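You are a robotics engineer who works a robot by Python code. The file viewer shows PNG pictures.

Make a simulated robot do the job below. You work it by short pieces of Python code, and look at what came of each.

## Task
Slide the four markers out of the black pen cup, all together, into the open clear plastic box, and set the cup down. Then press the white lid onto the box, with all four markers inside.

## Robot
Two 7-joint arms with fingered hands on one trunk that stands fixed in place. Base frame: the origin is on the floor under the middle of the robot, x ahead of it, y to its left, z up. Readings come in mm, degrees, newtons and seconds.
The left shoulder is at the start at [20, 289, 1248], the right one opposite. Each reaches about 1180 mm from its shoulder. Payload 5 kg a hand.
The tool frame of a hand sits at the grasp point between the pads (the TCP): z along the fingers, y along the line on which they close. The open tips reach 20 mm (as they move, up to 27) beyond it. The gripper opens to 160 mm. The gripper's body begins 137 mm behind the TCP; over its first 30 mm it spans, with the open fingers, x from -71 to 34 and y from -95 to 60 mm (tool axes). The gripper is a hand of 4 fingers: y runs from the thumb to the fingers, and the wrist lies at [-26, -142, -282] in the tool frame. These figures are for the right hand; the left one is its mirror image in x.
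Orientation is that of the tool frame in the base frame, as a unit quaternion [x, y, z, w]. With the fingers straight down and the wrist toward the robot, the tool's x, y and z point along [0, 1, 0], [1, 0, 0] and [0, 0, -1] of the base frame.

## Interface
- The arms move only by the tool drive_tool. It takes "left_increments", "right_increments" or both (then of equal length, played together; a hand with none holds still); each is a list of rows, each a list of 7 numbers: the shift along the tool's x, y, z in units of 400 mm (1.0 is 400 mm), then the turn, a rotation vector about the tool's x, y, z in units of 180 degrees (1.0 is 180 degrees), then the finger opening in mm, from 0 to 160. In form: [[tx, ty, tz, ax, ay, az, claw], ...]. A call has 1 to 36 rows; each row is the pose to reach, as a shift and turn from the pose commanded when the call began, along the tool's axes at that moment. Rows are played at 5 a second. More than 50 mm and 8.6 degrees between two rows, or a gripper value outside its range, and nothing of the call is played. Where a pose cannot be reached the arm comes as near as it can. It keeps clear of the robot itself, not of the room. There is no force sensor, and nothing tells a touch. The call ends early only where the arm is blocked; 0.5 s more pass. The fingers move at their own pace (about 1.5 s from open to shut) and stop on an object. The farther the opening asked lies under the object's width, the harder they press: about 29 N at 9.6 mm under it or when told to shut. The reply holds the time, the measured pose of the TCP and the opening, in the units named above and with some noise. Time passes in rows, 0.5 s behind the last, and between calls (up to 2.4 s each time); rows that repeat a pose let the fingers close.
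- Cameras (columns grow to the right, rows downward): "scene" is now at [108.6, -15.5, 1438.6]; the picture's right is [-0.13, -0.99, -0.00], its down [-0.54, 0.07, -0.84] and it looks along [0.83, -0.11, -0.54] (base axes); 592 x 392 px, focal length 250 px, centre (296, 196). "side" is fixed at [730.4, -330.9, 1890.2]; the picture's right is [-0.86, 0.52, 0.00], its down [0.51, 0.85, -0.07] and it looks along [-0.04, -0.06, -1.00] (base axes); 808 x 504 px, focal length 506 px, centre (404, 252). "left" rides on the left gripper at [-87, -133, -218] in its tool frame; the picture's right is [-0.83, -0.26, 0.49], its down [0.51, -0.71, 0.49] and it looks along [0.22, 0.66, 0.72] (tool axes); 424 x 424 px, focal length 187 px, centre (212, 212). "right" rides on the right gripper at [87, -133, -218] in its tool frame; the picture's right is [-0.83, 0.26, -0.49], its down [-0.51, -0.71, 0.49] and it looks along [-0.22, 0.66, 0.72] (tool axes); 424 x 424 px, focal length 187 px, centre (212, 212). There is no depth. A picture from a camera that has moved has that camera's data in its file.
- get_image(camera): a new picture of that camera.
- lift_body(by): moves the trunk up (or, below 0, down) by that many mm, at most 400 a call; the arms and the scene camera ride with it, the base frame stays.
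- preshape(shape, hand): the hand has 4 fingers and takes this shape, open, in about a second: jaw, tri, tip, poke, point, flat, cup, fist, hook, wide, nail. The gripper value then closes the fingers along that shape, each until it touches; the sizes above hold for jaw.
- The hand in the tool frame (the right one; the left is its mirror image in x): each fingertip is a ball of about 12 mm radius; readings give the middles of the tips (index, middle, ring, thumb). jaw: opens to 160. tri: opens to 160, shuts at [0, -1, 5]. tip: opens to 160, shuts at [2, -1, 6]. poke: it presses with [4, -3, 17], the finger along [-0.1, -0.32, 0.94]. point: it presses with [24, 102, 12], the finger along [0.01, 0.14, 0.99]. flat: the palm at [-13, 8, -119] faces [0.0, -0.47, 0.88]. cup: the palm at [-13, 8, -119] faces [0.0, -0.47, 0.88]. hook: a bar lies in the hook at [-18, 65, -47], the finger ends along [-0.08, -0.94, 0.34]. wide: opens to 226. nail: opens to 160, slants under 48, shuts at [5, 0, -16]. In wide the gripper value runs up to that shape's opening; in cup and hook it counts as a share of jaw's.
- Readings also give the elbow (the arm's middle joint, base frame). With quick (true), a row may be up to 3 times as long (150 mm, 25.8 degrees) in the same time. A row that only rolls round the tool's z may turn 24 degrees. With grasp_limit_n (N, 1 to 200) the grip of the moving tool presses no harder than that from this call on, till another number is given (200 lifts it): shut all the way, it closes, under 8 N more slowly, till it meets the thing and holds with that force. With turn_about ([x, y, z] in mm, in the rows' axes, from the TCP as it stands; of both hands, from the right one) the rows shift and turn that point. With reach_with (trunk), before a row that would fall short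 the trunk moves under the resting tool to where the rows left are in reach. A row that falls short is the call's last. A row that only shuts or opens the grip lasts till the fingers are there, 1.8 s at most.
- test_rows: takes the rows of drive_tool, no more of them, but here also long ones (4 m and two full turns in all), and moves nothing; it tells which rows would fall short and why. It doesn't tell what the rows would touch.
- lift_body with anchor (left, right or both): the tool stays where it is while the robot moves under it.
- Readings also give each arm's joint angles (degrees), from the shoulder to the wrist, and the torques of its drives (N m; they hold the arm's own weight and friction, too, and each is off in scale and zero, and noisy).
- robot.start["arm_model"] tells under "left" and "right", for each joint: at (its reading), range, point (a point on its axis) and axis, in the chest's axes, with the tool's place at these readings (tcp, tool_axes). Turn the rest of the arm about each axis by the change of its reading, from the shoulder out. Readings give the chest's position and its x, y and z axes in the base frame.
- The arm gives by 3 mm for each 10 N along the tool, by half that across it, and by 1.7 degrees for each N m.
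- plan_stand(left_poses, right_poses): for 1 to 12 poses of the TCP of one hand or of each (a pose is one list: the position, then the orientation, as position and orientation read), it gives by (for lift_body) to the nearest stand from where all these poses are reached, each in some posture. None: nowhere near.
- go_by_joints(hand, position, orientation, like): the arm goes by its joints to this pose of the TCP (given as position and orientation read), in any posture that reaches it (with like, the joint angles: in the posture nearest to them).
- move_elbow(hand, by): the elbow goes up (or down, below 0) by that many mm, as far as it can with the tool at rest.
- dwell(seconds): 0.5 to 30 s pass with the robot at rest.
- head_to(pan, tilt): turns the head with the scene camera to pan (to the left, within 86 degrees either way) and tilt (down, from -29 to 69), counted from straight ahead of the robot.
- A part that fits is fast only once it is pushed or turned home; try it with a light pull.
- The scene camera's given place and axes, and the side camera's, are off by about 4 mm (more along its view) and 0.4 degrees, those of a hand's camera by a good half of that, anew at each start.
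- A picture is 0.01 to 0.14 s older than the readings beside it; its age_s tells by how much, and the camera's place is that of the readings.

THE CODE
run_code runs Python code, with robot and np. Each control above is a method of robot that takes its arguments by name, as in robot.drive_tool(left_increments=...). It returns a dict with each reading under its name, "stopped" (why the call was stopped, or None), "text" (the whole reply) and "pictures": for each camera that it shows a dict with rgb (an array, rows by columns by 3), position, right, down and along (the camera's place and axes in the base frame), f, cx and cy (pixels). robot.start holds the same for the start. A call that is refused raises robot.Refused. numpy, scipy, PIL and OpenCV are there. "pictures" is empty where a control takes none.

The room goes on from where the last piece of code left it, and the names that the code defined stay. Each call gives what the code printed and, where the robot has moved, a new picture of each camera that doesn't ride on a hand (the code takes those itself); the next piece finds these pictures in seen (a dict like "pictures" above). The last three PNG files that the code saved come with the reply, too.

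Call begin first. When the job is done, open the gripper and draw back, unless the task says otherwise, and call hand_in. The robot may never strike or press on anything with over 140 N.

Request:
begin()

```text
The code runs in /workdir/runs/start0.
clock: 0.0
left_position: [599.2, 25.8, 1100.9]
left_orientation: [0.707, 0.707, 0.0, -0.001]
left_finger_gap: 159.5
left_shape: jaw
left_fingertips: [[-11.5, 90.7, 5.2], [18.9, 92.3, 5.6], [48.5, 93.1, 0.4], [0.5, -92.4, 3.1]]
left_joint angles: [155.2, 3.9, 37.5, 117.3, 100.3, 34.8, -85.8]
left_joint torques: [35.64, 9.99, 6.78, -19.84, -1.92, 0.04, 0.27]
left_elbow: [230.4, 298.4, 1640.6]
right_position: [538.3, -633.6, 1114.4]
right_orientation: [0.707, 0.707, 0.0, -0.001]
right_finger_gap: 159.6
right_shape: jaw
right_fingertips: [[11.0, 91.0, 4.9], [-19.3, 91.5, 6.0], [-48.3, 93.4, 0.3], [-0.3, -93.3, 3.5]]
right_joint angles: [142.1, -2.9, -63.1, 111.5, -95.2, 60.6, 76.3]
right_joint torques: [34.99, -13.59, -13.54, -15.77, 2.77, 1.1, 0.23]
right_elbow: [309.8, -297.6, 1593.0]
trunk travel left (down, up): [-250.0, 440.0]
chest position: [7.5, -3.6, 1247.1]
chest axes: [[1.0, -0.0002, -0.0063], [0.0002, 1.0, 0.0025], [0.0063, -0.0025, 1.0]]
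head pan, tilt: [-7.6, 32.6]
at 0 s; pictures: scene, side
```

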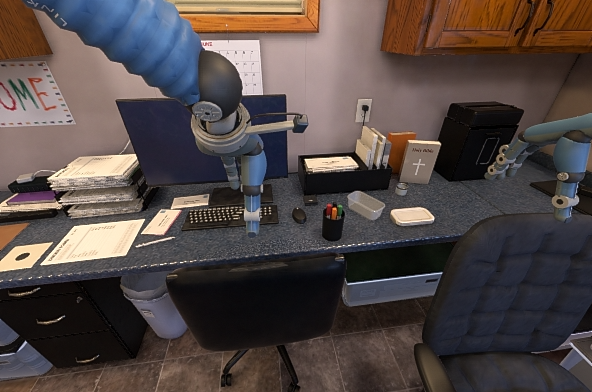

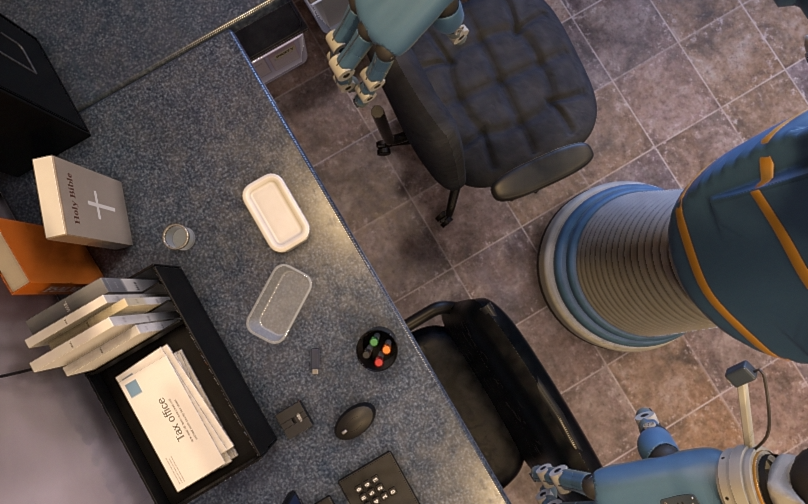

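```python
from PIL import Image
import json
s=robot.start
for k,v in s.items():
    if k not in('pictures','text'): print(k, v)
for c,p in s['pictures'].items():
    print(c,{k:v for k,v in p.items() if k!='rgb'})
def crop(p,box,sc,name):
    im=Image.fromarray(p['rgb']).crop(box); im=im.resize((int(im.width*sc),int(im.height*sc)),Image.LANCZOS); im.save(name)
crop(s['pictures']['side'],(200,150,440,420),4,'a.png')
crop(s['pictures']['scene'],(290,160,460,260),6,'b.png')
```

```text
stopped None
clock 0.0
left_position [599.2, 25.8, 1100.9]
left_orientation [0.707, 0.707, 0.0, -0.001]
left_finger_gap 159.5
left_shape jaw
left_fingertips [[-11.5, 90.7, 5.2], [18.9, 92.3, 5.6], [48.5, 93.1, 0.4], [0.5, -92.4, 3.1]]
left_joint angles [155.2, 3.9, 37.5, 117.3, 100.3, 34.8, -85.8]
left_joint torques [35.64, 9.99, 6.78, -19.84, -1.92, 0.04, 0.27]
left_elbow [230.4, 298.4, 1640.6]
right_position [538.3, -633.6, 1114.4]
right_orientation [0.707, 0.707, 0.0, -0.001]
right_finger_gap 159.6
right_shape jaw
right_fingertips [[11.0, 91.0, 4.9], [-19.3, 91.5, 6.0], [-48.3, 93.4, 0.3], [-0.3, -93.3, 3.5]]
right_joint angles [142.1, -2.9, -63.1, 111.5, -95.2, 60.6, 76.3]
right_joint torques [34.99, -13.59, -13.54, -15.77, 2.77, 1.1, 0.23]
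right_elbow [309.8, -297.6, 1593.0]
trunk travel left (down, up) [-250.0, 440.0]
chest position [7.5, -3.6, 1247.1]
chest axes [[1.0, -0.0002, -0.0063], [0.0002, 1.0, 0.0025], [0.0063, -0.0025, 1.0]]
head pan, tilt [-7.6, 32.6]
arm_model {'left': {'at': [155.21, 3.93, 37.46, 117.28, 100.32, 34.83, -85.84], 'range': [[-66.0, 170.0], [-23.0, 147.0], [-147.0, 147.0], [2.0, 144.0], [-164.0, 164.0], [-115.0, 115.0], [-172.0, 172.0]], 'point': [[12.1, 211.3, 0.5], [12.1, 292.2, 0.3], [67.4, 301.7, 122.1], [222.2, 302.8, 396.4], [308.6, 219.7, 330.9], [440.1, 59.0, 142.0], [473.7, 58.9, 98.5]], 'axis': [[0.0, -1.0, 0.0025], [-0.9105, 0.001, 0.4136], [-0.4126, -0.0708, -0.9082], [0.5313, 0.7912, -0.3031], [-0.4686, 0.5724, 0.6729], [0.7896, -0.0702, 0.6096], [-0.611, 0.0032, 0.7916]], 'slides': [False, False, False, False, False, False, False], 'tcp': [585.8, 31.5, -138.2], 'tool_axes': [[0.0001, 1.0, -0.004], [0.9999, 0.0, 0.0115], [0.0115, -0.004, -0.9999]]}, 'right': {'at': [142.06, -2.93, -63.07, 111.55, -95.24, 60.59, 76.25], 'range': [[-66.0, 170.0], [-23.0, 147.0], [-147.0, 147.0], [2.0, 144.0], [-164.0, 164.0], [-115.0, 115.0], [-172.0, 172.0]], 'point': [[12.1, -205.1, 1.5], [12.1, -286.0, 1.7], [93.8, -278.9, 107.9], [297.8, -293.1, 347.4], [340.3, -414.8, 302.2], [378.5, -652.9, 158.5], [412.1, -653.0, 115.0]], 'axis': [[0.0, -1.0, 0.0025], [0.7925, -0.0015, -0.6098], [0.609, 0.0531, 0.7914], [0.6925, 0.451, -0.5631], [0.136, -0.8482, -0.512], [0.7688, -0.2356, 0.5945], [0.6111, -0.0032, -0.7915]], 'slides': [False, False, False, False, False, False, False], 'tcp': [524.3, -627.6, -121.8], 'tool_axes': [[0.0002, 1.0, -0.0038], [0.9999, -0.0002, 0.0117], [0.0117, -0.0038, -0.9999]]}}
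scene {'position': array([ 108.6,  -15.5, 1438.6]), 'right': array([-0.132 , -0.9912, -0.0016]), 'down': array([-0.5398,  0.0733, -0.8386]), 'along': array([ 0.8314, -0.1098, -0.5447]), 'f': 249.6, 'cx': 296.0, 'cy': 196.0, 'age_s': 0.03}
right {'position': array([ 405.5, -546.5, 1332.1]), 'right': array([ 0.2588, -0.8359,  0.4841]), 'down': array([-0.7102, -0.5043, -0.4911]), 'along': array([ 0.6546, -0.2167, -0.7242]), 'f': 187.2, 'cx': 212.0, 'cy': 212.0, 'age_s': 0.024}
left {'position': array([ 468. ,  -62.3, 1318.6]), 'right': array([-0.2603, -0.8339, -0.4867]), 'down': array([-0.7092,  0.5072, -0.4897]), 'along': array([ 0.6552,  0.2177, -0.7234]), 'f': 187.2, 'cx': 212.0, 'cy': 212.0, 'age_s': 0.04}
side {'position': array([ 730.4, -330.9, 1890.2]), 'right': array([-0.8569,  0.5155,  0.    ]), 'down': array([ 0.5143,  0.8549, -0.0679]), 'along': array([-0.035 , -0.0582, -0.9977]), 'f': 505.8, 'cx': 404.0, 'cy': 252.0, 'age_s': 0.075}
at 0 s; pictures: a.png, b.png
```

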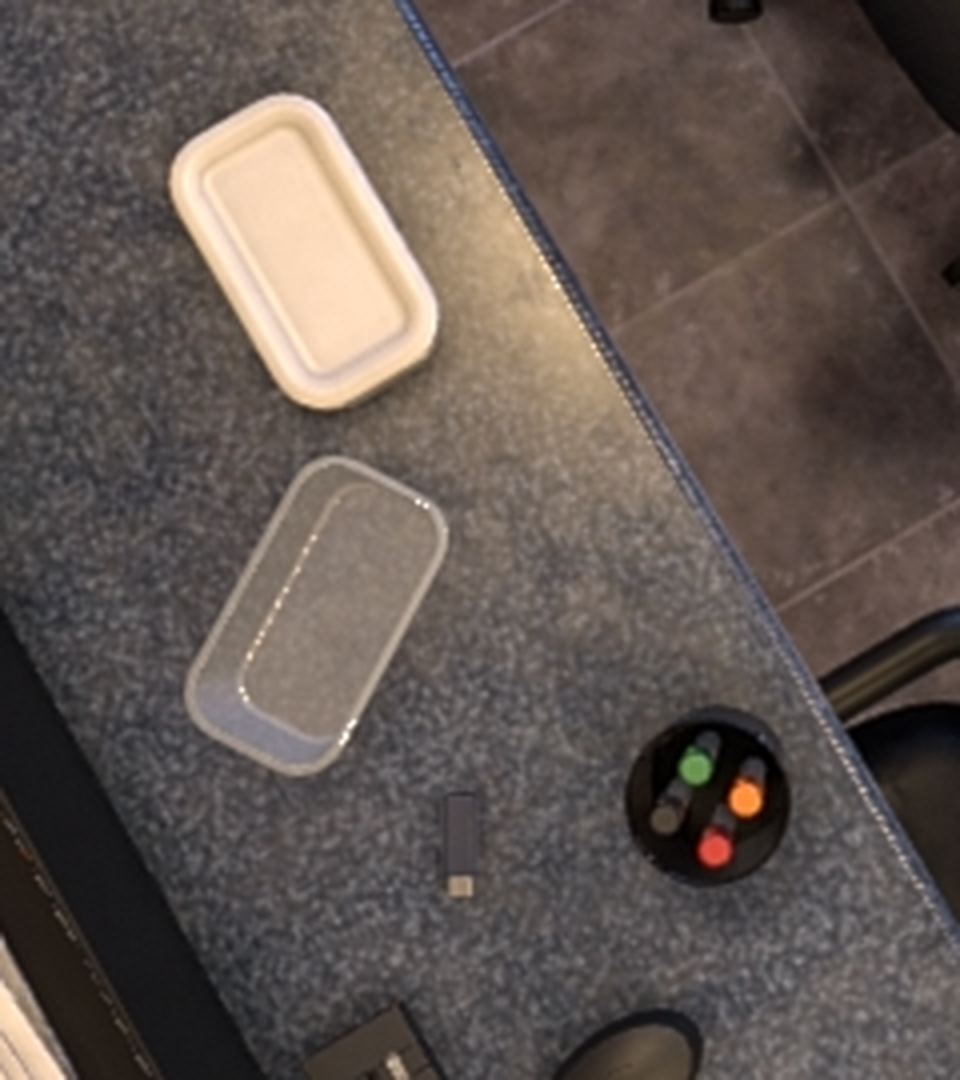

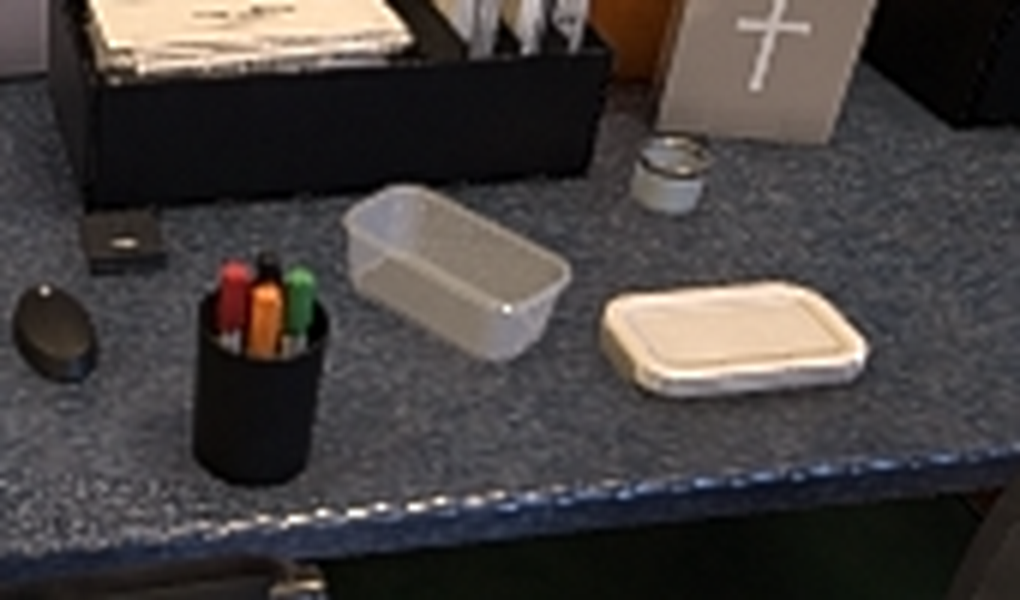

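```python
from scipy.spatial.transform import Rotation as Rot
np.set_printoptions(precision=3,suppress=True,linewidth=160)
def ray(p,uv):
    d=np.array(p['along'])+np.array(p['right'])*(uv[0]-p['cx'])/p['f']+np.array(p['down'])*(uv[1]-p['cy'])/p['f']
    return np.array(p['position'],float),d/np.linalg.norm(d)
def tri(*obs):
    A=np.zeros((3,3));b=np.zeros(3);R=[]
    for p,uv in obs:
        o,d=ray(p,uv);M=np.eye(3)-np.outer(d,d);A+=M;b+=M@o;R.append((o,M))
    x=np.linalg.solve(A,b)
    return x,[round(float(np.linalg.norm(M@(x-o))),1) for o,M in R]
def onz(p,uv,z):
    o,d=ray(p,uv);return o+d*(z-o[2])/d[2]
def proj(p,X):
    X=np.asarray(X,float)-p['position'];z=X@p['along']
    return np.stack([p['cx']+p['f']*(X@p['right'])/z,p['cy']+p['f']*(X@p['down'])/z],-1)
S0=s['pictures']['side'];C0=s['pictures']['scene']
a=lambda x,y:(200+x/4,150+y/4); b=lambda x,y:(290+x/6,160+y/6)
for n,u,v in [('g',a(696,767),b(301,275)),('o',a(745,799),b(266,292)),('r',a(714,851),b(235,270)),('k',a(665,819),b(268,260)),
  ('cuprim',a(708,802),b(263,325)),('boxrim',a(317,616),b(457,247)),('lid',a(303,252),b(735,325)),('glint',a(422,503),b(508,308)),('mouse',(355,421),b(55,330))]:
    print(n,tri((S0,u),(C0,v)))
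Image.fromarray(np.hstack([s['pictures']['left']['rgb'],s['pictures']['right']['rgb']])).resize((1696,848),Image.LANCZOS).save('a.png')
```

```text
g (array([ 833.406, -272.405,  907.286]), [3.0, 3.0])
o (array([ 821.171, -247.14 ,  905.701]), [3.1, 3.1])
r (array([ 846.535, -233.906,  905.715]), [3.4, 3.4])
k (array([ 859.427, -258.725,  902.035]), [3.3, 3.3])
cuprim (array([ 841.141, -252.843,  865.425]), [4.1, 4.1])
boxrim (array([ 973.017, -438.26 ,  819.024]), [3.9, 3.9])
lid (array([ 886.274, -615.189,  793.94 ]), [3.2, 3.2])
glint (array([ 899.578, -455.599,  813.791]), [3.0, 3.0])
mouse (array([ 969.397, -140.003,  775.802]), [3.1, 3.1])
at 0 s; pictures: a.png
```

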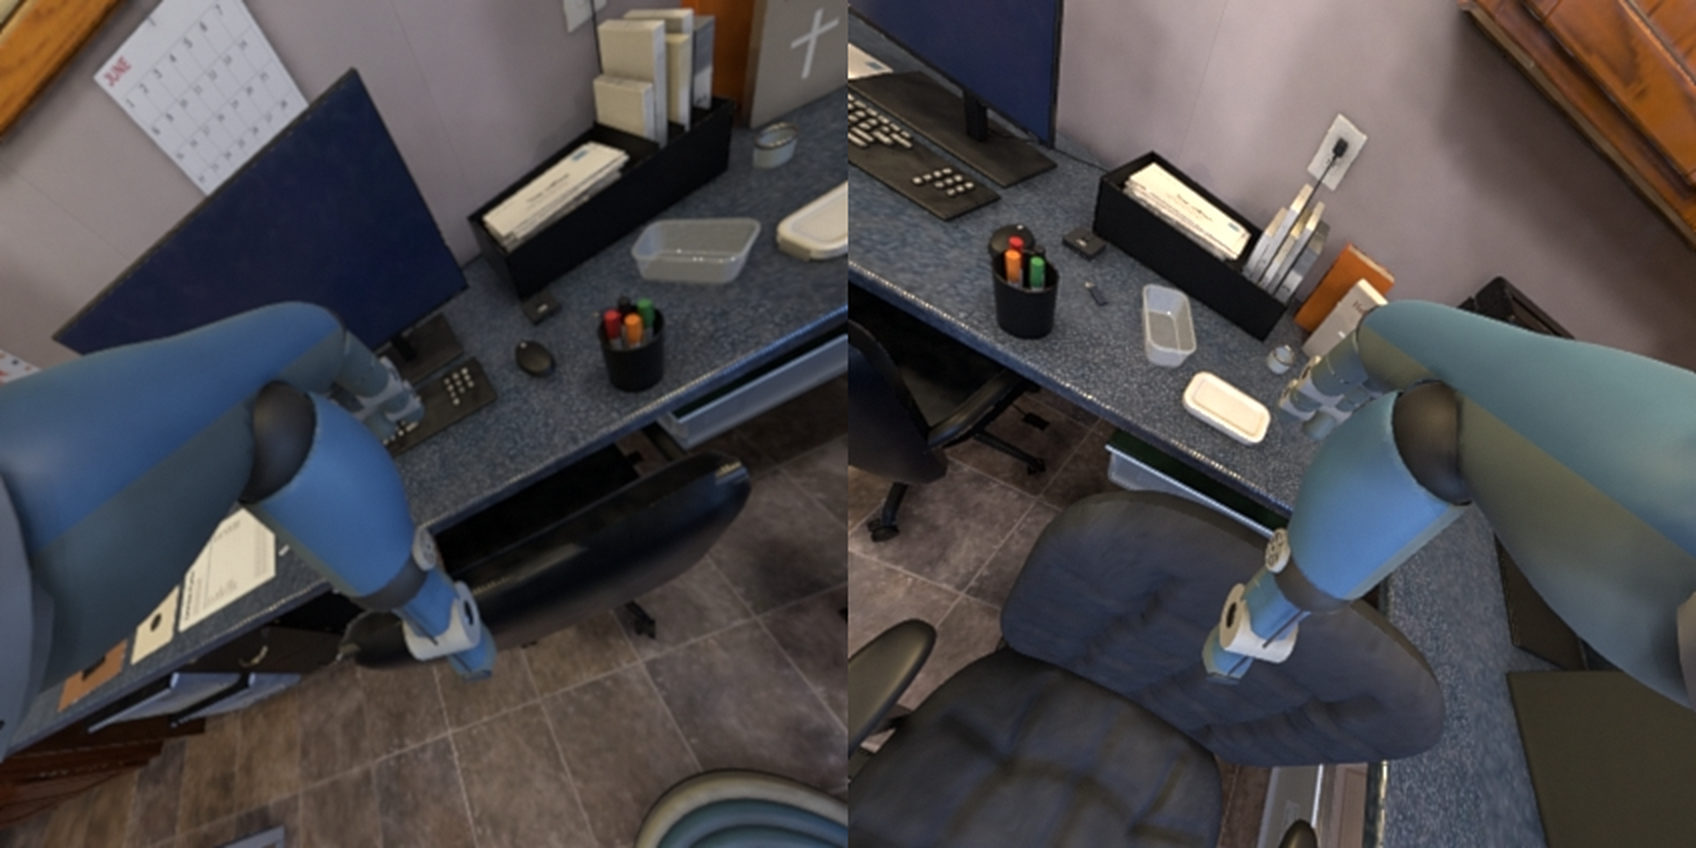

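```python
import cv2
L0=s['pictures']['left'];R0=s['pictures']['right']
l=lambda x,y:(x/2,y/2); r=lambda x,y:((x-848)/2,y/2)
print('g',tri((S0,a(696,767)),(C0,b(301,275)),(L0,l(646,304)),(R0,r(1038,261))))
print('o',tri((S0,a(745,799)),(C0,b(266,292)),(L0,l(632,319)),(R0,r(1013,254))))
print('r',tri((S0,a(714,851)),(C0,b(235,270)),(L0,l(612,315)),(R0,r(1017,241))))
print('usb',tri((S0,a(460,885)),(R0,r(1089,285))))
print('stapler',tri((S0,a(395,1066)),(R0,r(1084,240)),(C0,b(124,242)),(L0,l(541,307))))
print('tray corner',tri((S0,(276,440)),(C0,b(90,205)),(L0,l(522,298))))
print('chair1 top right',tri((S0,(485,300)),(C0,(342,257)),(L0,l(735,467))))
def ortho(p,z,x0,x1,y0,y1,sc):
    # picture: up = +x, left=+y
    H=int((x1-x0)*sc);W=int((y1-y0)*sc)
    v,u=np.mgrid[0:H,0:W]
    P=np.stack([x1-(v+.5)/sc,y1-(u+.5)/sc,np.full(u.shape,z,float)],-1)
    q=proj(p,P).astype(np.float32)-0.5
    return cv2.remap(np.ascontiguousarray(p['rgb']),q[...,0],q[...,1],cv2.INTER_CUBIC)
def grid(im,x0,x1,y0,y1,sc,st=50):
    im=im.copy()
    for x in np.arange(np.ceil(x0/st)*st,x1,st):
        v=int((x1-x)*sc);cv2.line(im,(0,v),(12,v),(255,255,0),1);cv2.putText(im,str(int(x)),(14,v+4),0,.4,(255,255,0))
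        for y in np.arange(np.ceil(y0/st)*st,y1,st):
            u=int((y1-y)*sc);cv2.circle(im,(u,v),1,(255,255,0),-1)
    for y in np.arange(np.ceil(y0/st)*st,y1,st):
        u=int((y1-y)*sc);cv2.putText(im,str(int(y)),(u-15,12),0,.4,(255,255,0))
    return im
B=(400,1300,-950,50,1.2)
Image.fromarray(grid(ortho(S0,765,*B),*B)).save('a.png')
B=(780,1100,-730,-180,3)
Image.fromarray(grid(ortho(S0,817,*B),*B)).save('b.png')
```

```text
g (array([ 828.476, -272.699,  905.664]), [7.0, 3.7, 7.7, 2.8])
o (array([ 816.268, -247.062,  905.395]), [6.7, 3.0, 5.8, 3.8])
r (array([ 841.523, -234.22 ,  905.103]), [7.2, 3.1, 6.8, 3.5])
usb (array([ 993.886, -268.805,  755.566]), [3.6, 3.6])
stapler (array([1063.604, -209.738,  783.276]), [3.8, 3.5, 1.4, 4.9])
tray corner (array([1135.134, -195.311,  770.78 ]), [6.4, 2.0, 6.8])
chair1 top right (array([ 605.533, -220.462,  879.694]), [4.3, 4.8, 5.6])
at 0 s; pictures: a.png, b.png
```

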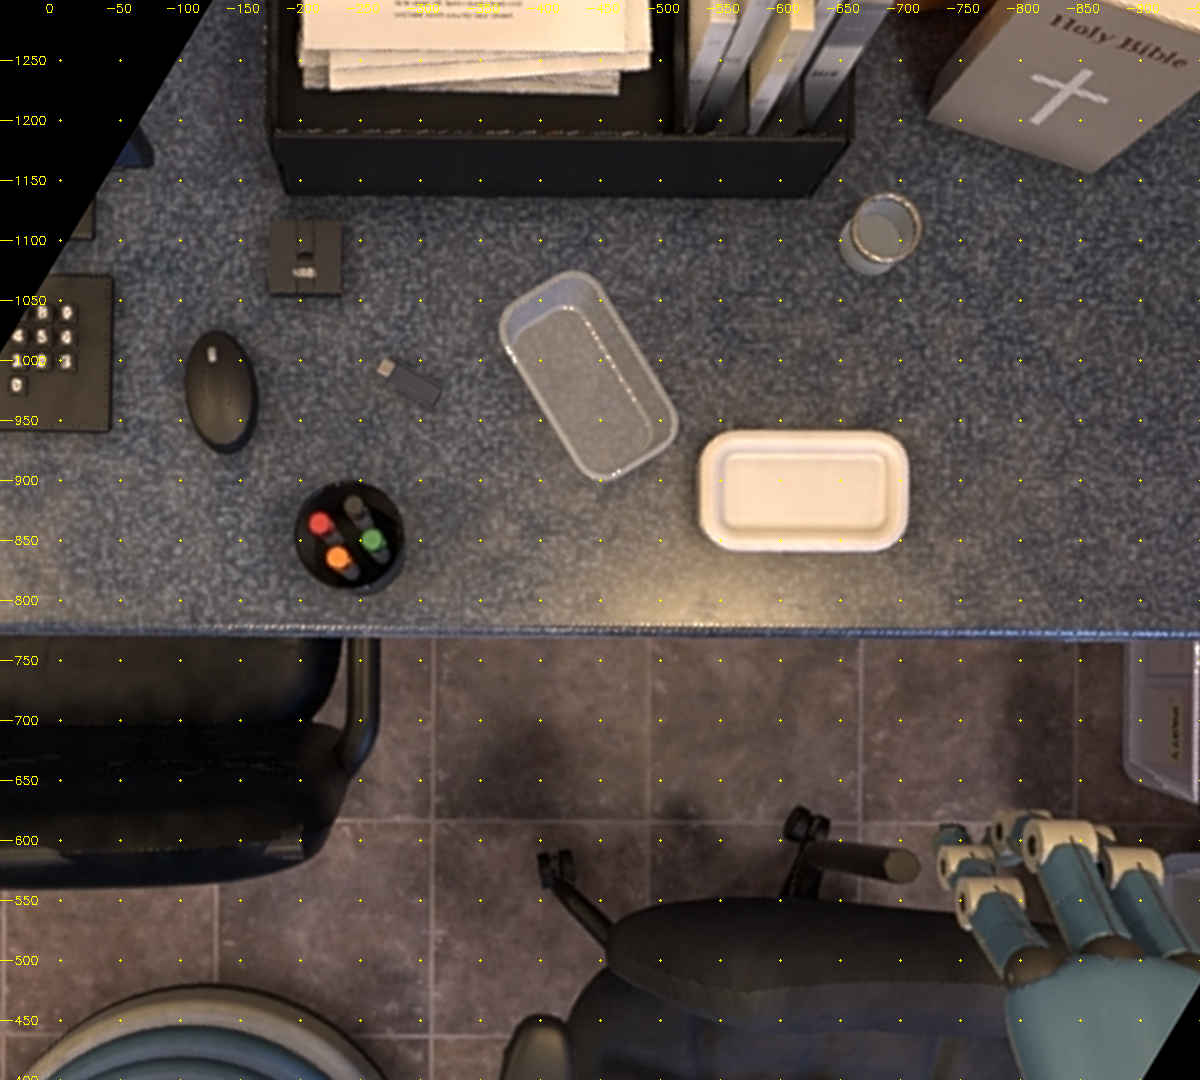

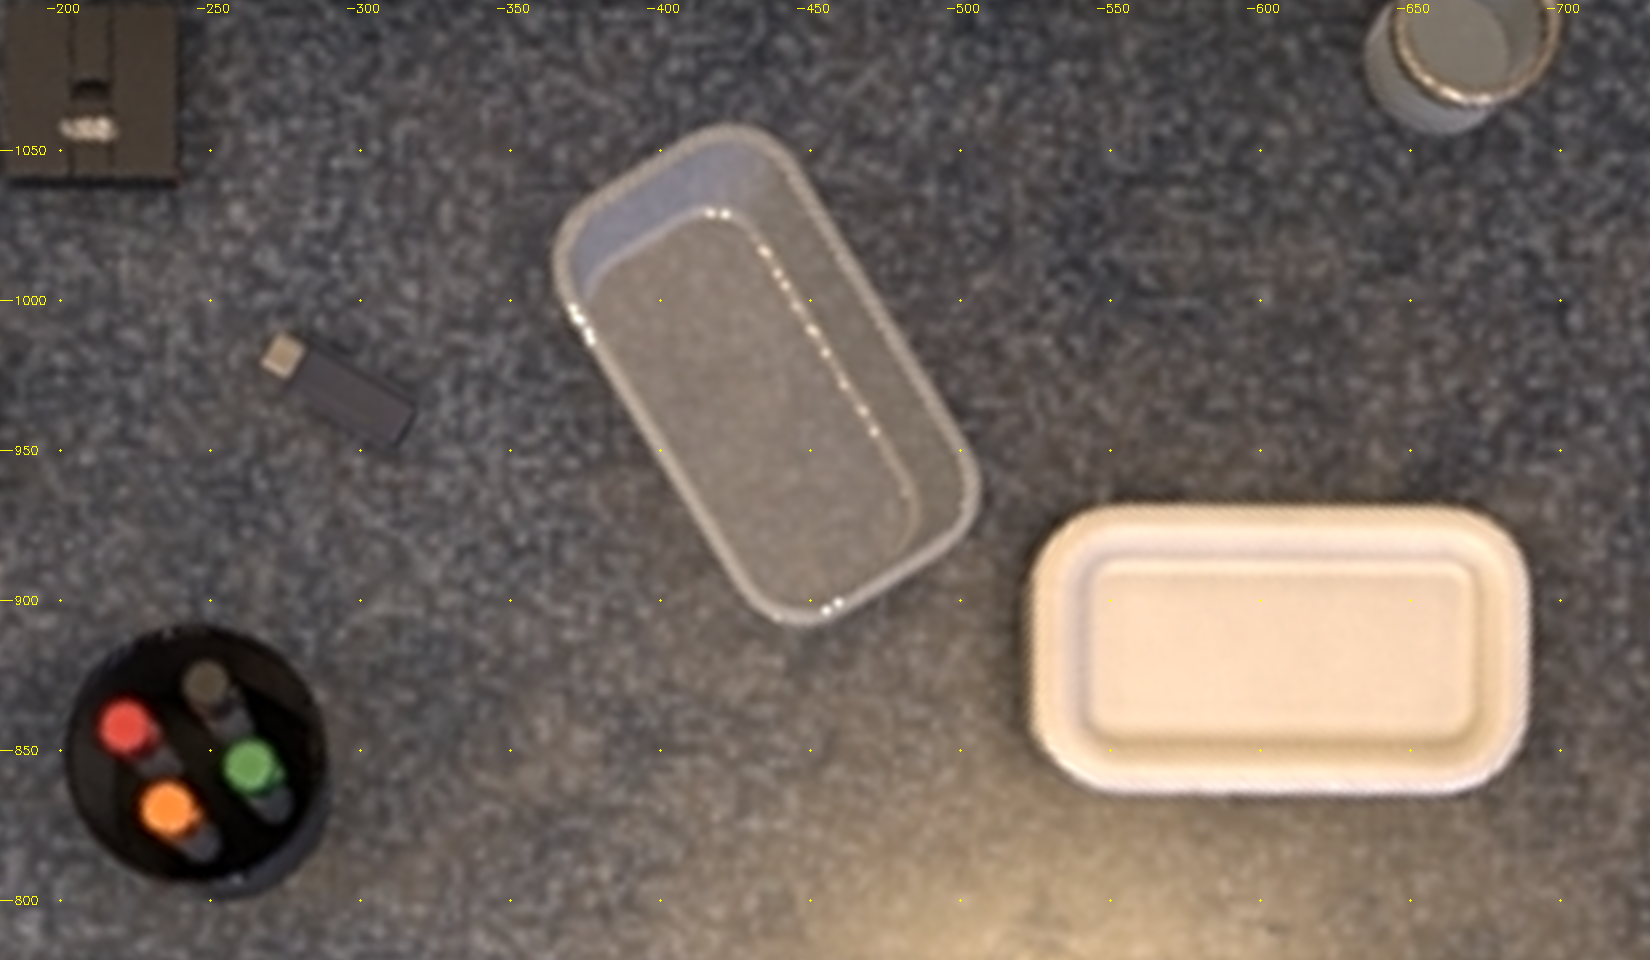

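```python
from scipy.optimize import least_squares
AM=s['arm_model']
last={'r':s}
def fk(hand,q,chest=None):
    m=AM[hand];R=np.eye(3);t=np.zeros(3);pts=[]
    for i in range(7):
        p=np.array(m['point'][i]);ax=np.array(m['axis'][i]);ax=ax/np.linalg.norm(ax)
        pts.append(R@p+t)
        Ri=Rot.from_rotvec(ax*np.radians(q[i]-m['at'][i])).as_matrix()
        t=R@(p-Ri@p)+t;R=R@Ri
    T=R@np.array(m['tcp'])+t;RT=R@np.array(m['tool_axes']).T
    cp=np.array(last['r']['chest position'] if chest is None else chest);CA=np.array(last['r']['chest axes']).T
    return CA@T+cp,CA@RT,np.array([CA@p+cp for p in pts])
print(fk('right',s['right_joint angles']))
def pose(h,r=None):
    r=r or last['r'];return np.array(r[h+'_position'],float),Rot.from_quat(r[h+'_orientation']).as_matrix()
def show(h='right'):
    r=last['r'];p,R=pose(h)
    print('t',r['clock'],'stopped',r['stopped'],'p',p,'z',R[:,2],'x',R[:,0],'gap',r[h+'_finger_gap']);print('  q',r[h+'_joint angles'],'elbow',r[h+'_elbow'],'chest',r['chest position']);print('  tips',r[h+'_fingertips'],'tq',r[h+'_joint torques'])
def do(fn,**k):
    r=getattr(robot,fn)(**k)
    if 'right_position' in r: last['r']=r
    if r.get('stopped'): print('STOPPED',r['stopped'])
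    return r
for uv in [(470,235),(490,219),(520,214),(560,214),(590,220)]:
    o,d=ray(C0,uv);print(uv,[o+d*(x-o[0])/d[0] for x in(480,520,560)])
for uv in [(1060,520),(1100,497),(1150,492),(1220,505),(1280,535),(1400,630)]:
    o,d=ray(R0,r(*uv));print(uv,[o+d*(x-o[0])/d[0] for x in(480,520,560)])
for uv in [(385,90),(415,150),(440,180),(460,187)]:
    print(uv,[onz(S0,uv,z) for z in (900,1000,1050)])
```

```text
(array([ 531.302, -631.462, 1121.167]), array([[ 0.002,  1.   ,  0.007],
       [ 1.   , -0.002, -0.001],
       [-0.001,  0.007, -1.   ]]), array([[  19.568, -208.706, 1248.011],
       [  19.554, -289.607, 1248.009],
       [ 101.852, -282.859, 1353.772],
       [ 307.175, -297.871, 1592.099],
       [ 349.388, -419.5  , 1546.436],
       [ 386.739, -657.331, 1402.063],
       [ 420.142, -657.358, 1358.41 ]]))
(470, 235) [array([ 480.   , -463.042, 1054.834]), array([ 520.   , -511.242, 1013.502]), array([ 560.   , -559.443,  972.171])]
(490, 219) [array([ 480.   , -493.216, 1097.743]), array([ 520.   , -544.666, 1061.032]), array([ 560.   , -596.117, 1024.322])]
(520, 214) [array([ 480.   , -563.253, 1104.339]), array([ 520.   , -622.246, 1068.339]), array([ 560.   , -681.239, 1032.338])]
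(560, 214) [array([ 480.   , -671.366, 1093.362]), array([ 520.   , -742.003, 1056.18 ]), array([ 560.   , -812.64 , 1018.997])]
(590, 220) [array([ 480.   , -771.537, 1065.293]), array([ 520.   , -852.963, 1025.088]), array([ 560.   , -934.388,  984.882])]
(1060, 520) [array([ 480.   , -517.402, 1075.145]), array([ 520.   , -501.778,  937.182]), array([ 560.   , -486.155,  799.219])]
(1100, 497) [array([ 480.   , -533.562, 1136.61 ]), array([ 520.   , -526.615, 1031.649]), array([ 560.   , -519.668,  926.688])]
(1150, 492) [array([ 480.   , -552.563, 1168.145]), array([ 520.   , -555.818, 1080.115]), array([ 560.   , -559.073,  992.086])]
(1220, 505) [array([ 480.   , -580.098, 1188.28 ]), array([ 520.   , -598.137, 1111.061]), array([ 560.   , -616.176, 1033.842])]
(1280, 535) [array([ 480.   , -610.146, 1189.678]), array([ 520.   , -644.318, 1113.209]), array([ 560.   , -678.49 , 1036.741])]
(1400, 630) [array([ 480.   , -711.426, 1156.822]), array([ 520.   , -799.977, 1062.713]), array([ 560.   , -888.528,  968.604])]
(385, 90) [array([ 560.421, -687.405,  900.   ]), array([ 577.587, -651.402, 1000.   ]), array([ 586.17, -633.4 , 1050.  ])]
(415, 150) [array([ 572.06, -551.67,  900.  ]), array([ 588.051, -529.374, 1000.   ]), array([ 596.046, -518.226, 1050.   ])]
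(440, 180) [array([ 560.83 , -474.417,  900.   ]), array([ 577.955, -459.924, 1000.   ]), array([ 586.517, -452.677, 1050.   ])]
(460, 187) [array([ 534.193, -442.026,  900.   ]), array([ 554.007, -430.804, 1000.   ]), array([ 563.915, -425.192, 1050.   ])]
at 0 s; pictures: none, as the robot has not moved
```

```python
from scipy.spatial.transform import Slerp
cmd={h:pose(h) for h in('left','right')}
gap={'left':160,'right':160}
def rows_for(h,poses,base=None):
    p0,R0_=base or cmd[h];rows=[]
    for p,R,g in poses:
        rows.append([*(R0_.T@(p-p0)/400),*(Rot.from_matrix(R0_.T@R).as_rotvec()/np.pi),float(g)])
    return [[float(x) for x in r_] for r_ in rows]
def interp(p0,R0_,p1,R1,g,step=30,ast=6,smooth=True):
    ang=np.degrees(Rot.from_matrix(R0_.T@R1).magnitude());d=np.linalg.norm(p1-p0)
    n=max(1,int(np.ceil(max(d/step,ang/ast))))
    if smooth and n>1:
        w=np.array([.35,.7]+[1]*(n-1)+[.7,.35]);ts=np.cumsum(w)/w.sum()
    else: ts=np.arange(1,n+1)/n
    rv=Rot.from_matrix(R0_.T@R1).as_rotvec()
    return [(p0+(p1-p0)*t,R0_@Rot.from_rotvec(rv*t).as_matrix(),g) for t in ts]
def play(h,poses,**k):
    r=None
    for i in range(0,len(poses),36):
        ch=poses[i:i+36]
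        r=do('drive_tool',**{h+'_increments':rows_for(h,ch)},**k)
        gap[h]=ch[-1][2]
        if r['stopped']:
            cmd[h]=pose(h);print(r['text'][:400]);return r
        cmd[h]=(ch[-1][0].copy(),ch[-1][1].copy())
    return r
def move(h,p=None,R=None,g=None,step=30,ast=6,**k):
    p0,R0_=cmd[h]
    p=p0 if p is None else np.array(p,float);R=R0_ if R is None else R;g=gap[h] if g is None else g
    r=play(h,interp(p0,R0_,p,R,g,step,ast),**k)
    pm,Rm=pose(h);print('err',pm-p,np.degrees(Rot.from_matrix(Rm@R.T).as_rotvec()))
    return r
def Rz(a):return Rot.from_euler('z',a,degrees=True).as_matrix()
def Rax(ax,a):ax=np.array(ax,float);return Rot.from_rotvec(ax/np.linalg.norm(ax)*np.radians(a)).as_matrix()
RD=np.array([[0,1,0],[1,0,0],[0,0,-1.]]).T
def img(c):
    return robot.get_image(camera=c)['pictures'][c]
def save(p,name,sc=2,box=None):
    crop(p,box or (0,0,p['rgb'].shape[1],p['rgb'].shape[0]),sc,name)
move('right',[540,-633,1190])
move('right',[790,-600,1150])
move('right',[830,-600,980])
show()
V={}
V['a']=img('right');save(V['a'],'a.png',2.5)
```

```text
err [-0.9  1.8  0.7] [0. 0. 0.]
err [-2.5  1.7  0.9] [0.081 0.567 0.   ]
err [-2.1  3.   1.3] [0.081 0.243 0.   ]
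t 7.5 stopped None p [ 827.9 -597.   981.3] z [-0.006  0.003 -1.   ] x [0.    1.    0.003] gap 159.7
  q [115.1, 0.3, -52.0, 72.1, -88.7, 50.5, 102.9] elbow [435.7, -318.6, 1416.8] chest [9.9, -3.1, 1246.2]
  tips [[11.0, 91.0, 4.9], [-19.3, 91.5, 6.0], [-48.3, 93.4, 0.3], [-0.3, -93.3, 3.5]] tq [55.23, -7.22, -16.09, -15.25, 2.74, -0.55, 0.23]
at 7 s; pictures: scene, side, a.png
```

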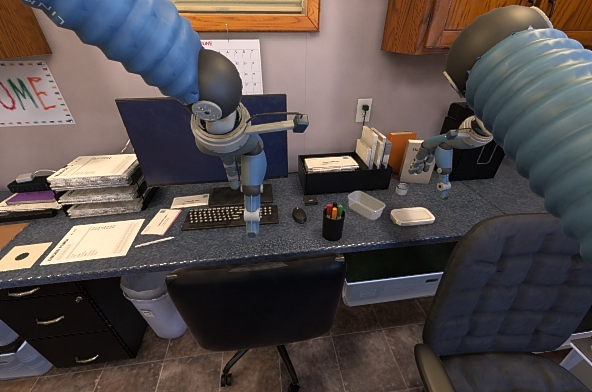

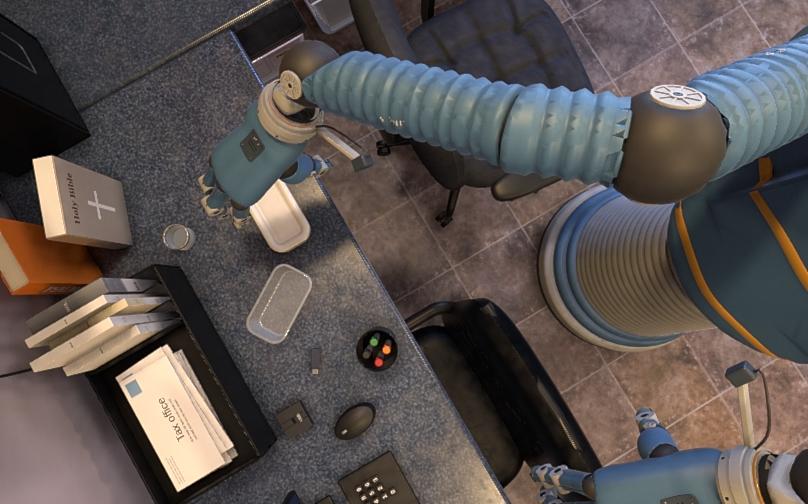

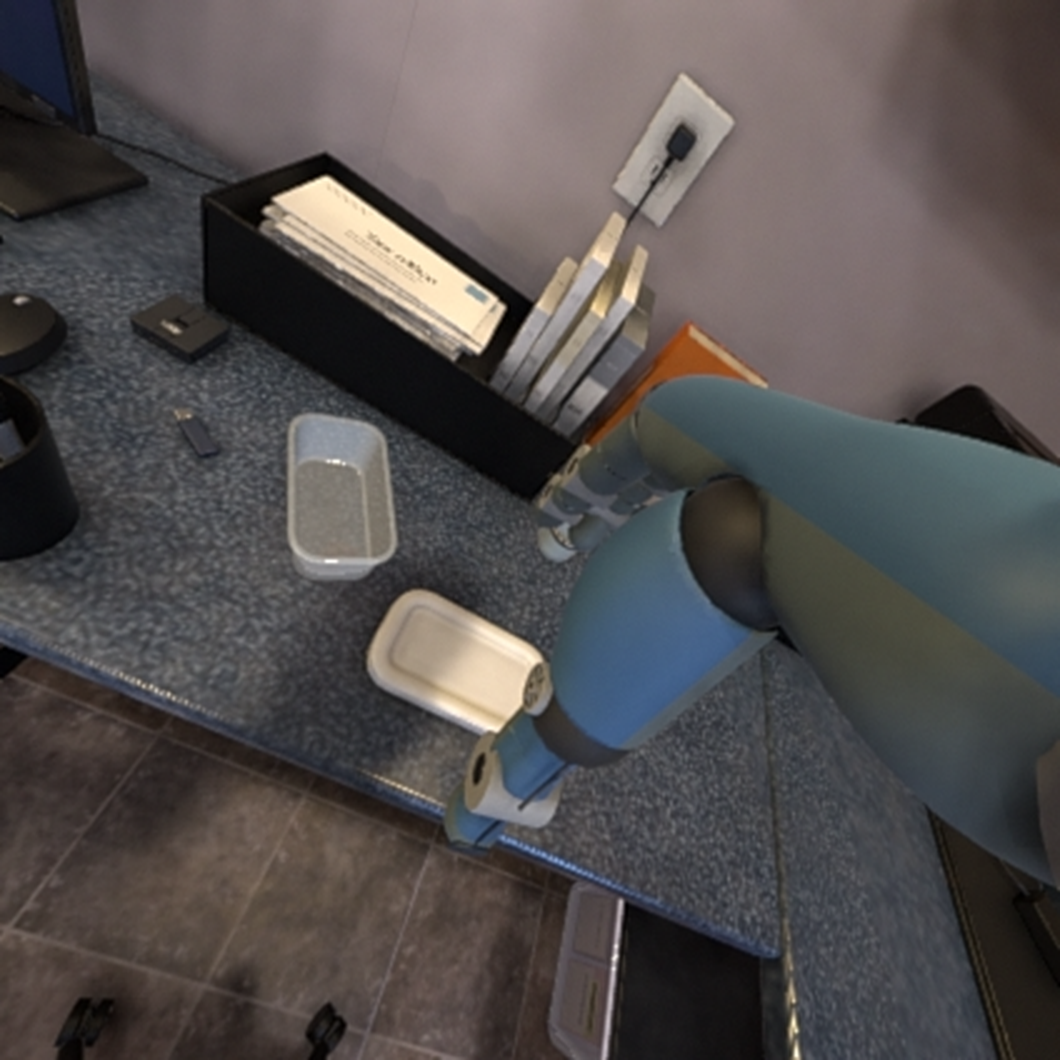

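```python
move('right',[900,-560,900])
V['b']=img('right');save(V['b'],'a.png',2.5)
move('right',[860,-400,960],Rz(-35)@RD)
V['c']=img('right');save(V['c'],'b.png',2.5)
show()
```

```text
err [0.8 3.3 3. ] [-0.     0.162  0.   ]
err [ 0.6 -0.4  1.9] [ 0.516 -0.248  0.538]
t 12.1 stopped None p [ 860.6 -400.4  961.9] z [ 0.004  0.009 -1.   ] x [0.566 0.824 0.01 ] gap 159.7
  q [117.4, -24.0, -43.2, 81.4, -116.2, 26.1, 170.5] elbow [403.7, -127.9, 1419.2] chest [10.0, -0.8, 1247.9]
  tips [[11.0, 91.0, 4.9], [-19.3, 91.5, 6.0], [-48.3, 93.4, 0.3], [-0.3, -93.3, 3.5]] tq [55.07, 0.89, -21.11, -14.07, 0.44, -3.59, 0.29]
at 12 s; pictures: scene, side, a.png, b.png
```

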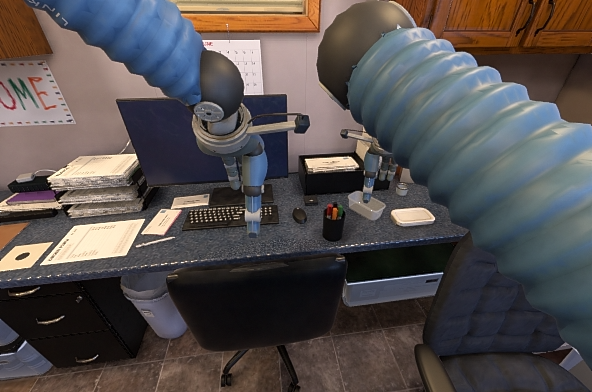

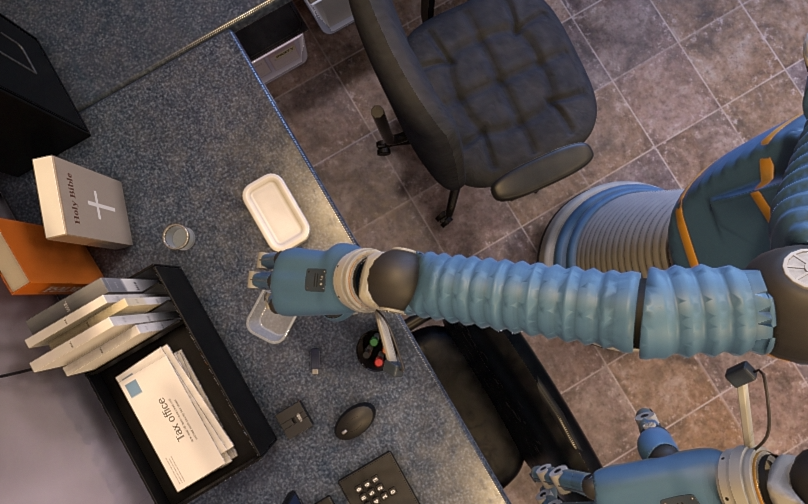

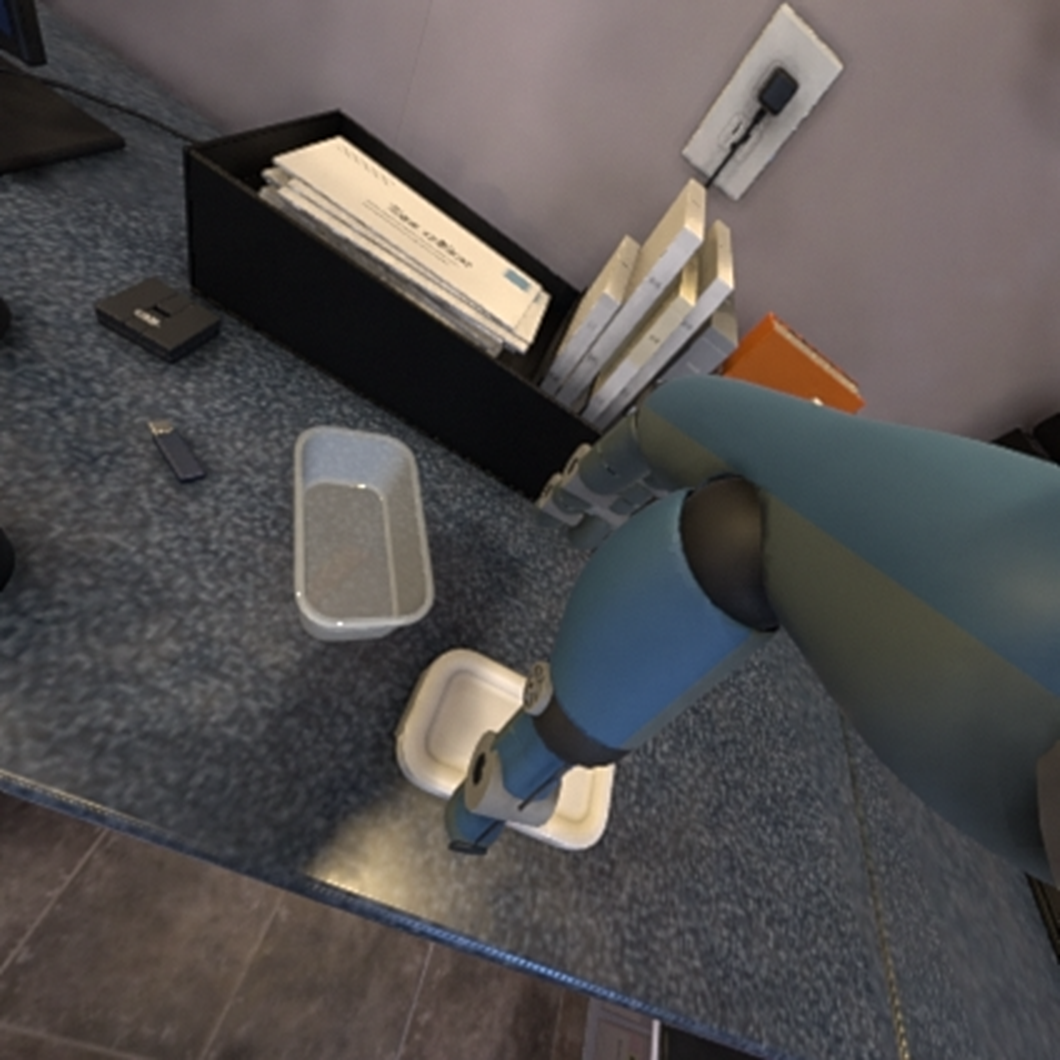

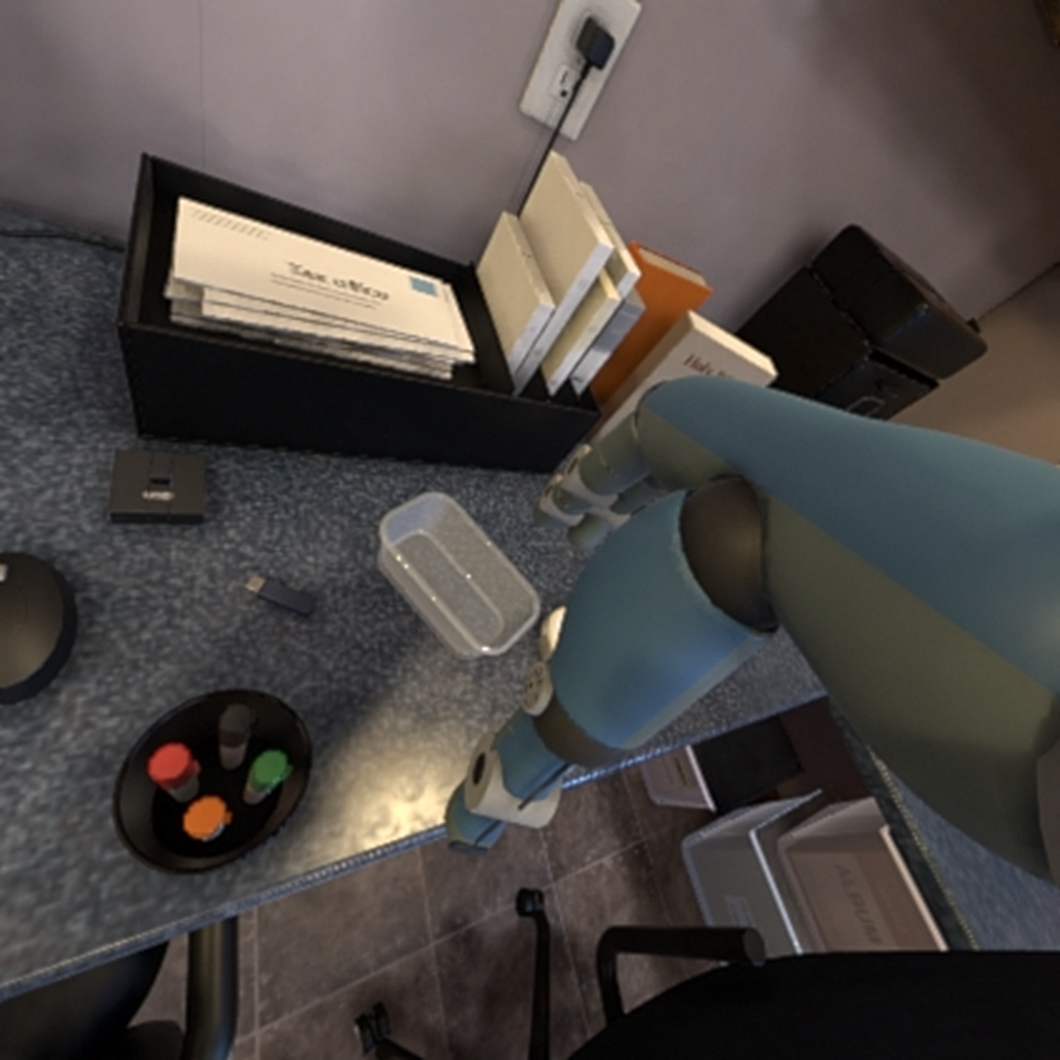

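```python
def ncc(A,B):
    A=A-A.mean();B=B-B.mean();return (A*B).sum()/np.sqrt((A*A).sum()*(B*B).sum())
def g_(im):
    g=cv2.cvtColor(im,cv2.COLOR_RGB2GRAY).astype(np.float32);return cv2.GaussianBlur(g,(0,0),1.5)-cv2.GaussianBlur(g,(0,0),8)
Bx=(830,950,-400,-320,1)
for pa,pb in [('a','b'),('a','c'),('b','c')]:
    print(pa,pb,[(z,round(float(ncc(g_(ortho(V[pa],z,*Bx)),g_(ortho(V[pb],z,*Bx)))),2)) for z in range(748,780,2)])
for k in 'abc':
  for Bx in [(830,950,-400,-320,1),(1020,1110,-360,-260,1)]:
    A=g_(ortho(V[k],762,*Bx));Bb=(Bx[0]-20,Bx[1]+20,Bx[2]-20,Bx[3]+20,1)
    m=cv2.matchTemplate(g_(ortho(S0,762,*Bb)),A,cv2.TM_CCOEFF_NORMED);_,mx,_,loc=cv2.minMaxLoc(m);print(k,'side-hand dx,dy',20-loc[1],20-loc[0],mx)
ims=[]
for k,c in [('a',(137,198)),('b',(146,213)),('c',(184,230))]:
    im=Image.fromarray(V[k]['rgb']).crop((c[0]-40,c[1]-50,c[0]+40,c[1]+50)).resize((640,800),Image.BICUBIC);ims.append(np.array(im))
Image.fromarray(np.hstack(ims)).save('a.png')
```

```text
a b [(748, 0.94), (750, 0.94), (752, 0.94), (754, 0.93), (756, 0.92), (758, 0.91), (760, 0.88), (762, 0.84), (764, 0.8), (766, 0.77), (768, 0.72), (770, 0.67), (772, 0.62), (774, 0.57), (776, 0.52), (778, 0.48)]
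a c [(748, -0.05), (750, -0.03), (752, 0.05), (754, 0.22), (756, 0.44), (758, 0.65), (760, 0.76), (762, 0.71), (764, 0.53), (766, 0.29), (768, 0.09), (770, -0.03), (772, -0.07), (774, -0.06), (776, -0.03), (778, 0.0)]
b c [(748, -0.03), (750, 0.01), (752, 0.12), (754, 0.3), (756, 0.52), (758, 0.7), (760, 0.79), (762, 0.74), (764, 0.57), (766, 0.35), (768, 0.14), (770, 0.01), (772, -0.05), (774, -0.06), (776, -0.04), (778, -0.01)]
a side-hand dx,dy 11 4 0.914153516292572
a side-hand dx,dy 12 2 0.5308011770248413
b side-hand dx,dy 10 4 0.91057950258255
b side-hand dx,dy 10 3 0.5997632145881653
c side-hand dx,dy 10 3 0.7827470898628235
c side-hand dx,dy 11 2 0.9558131694793701
at 12 s; pictures: a.png
```

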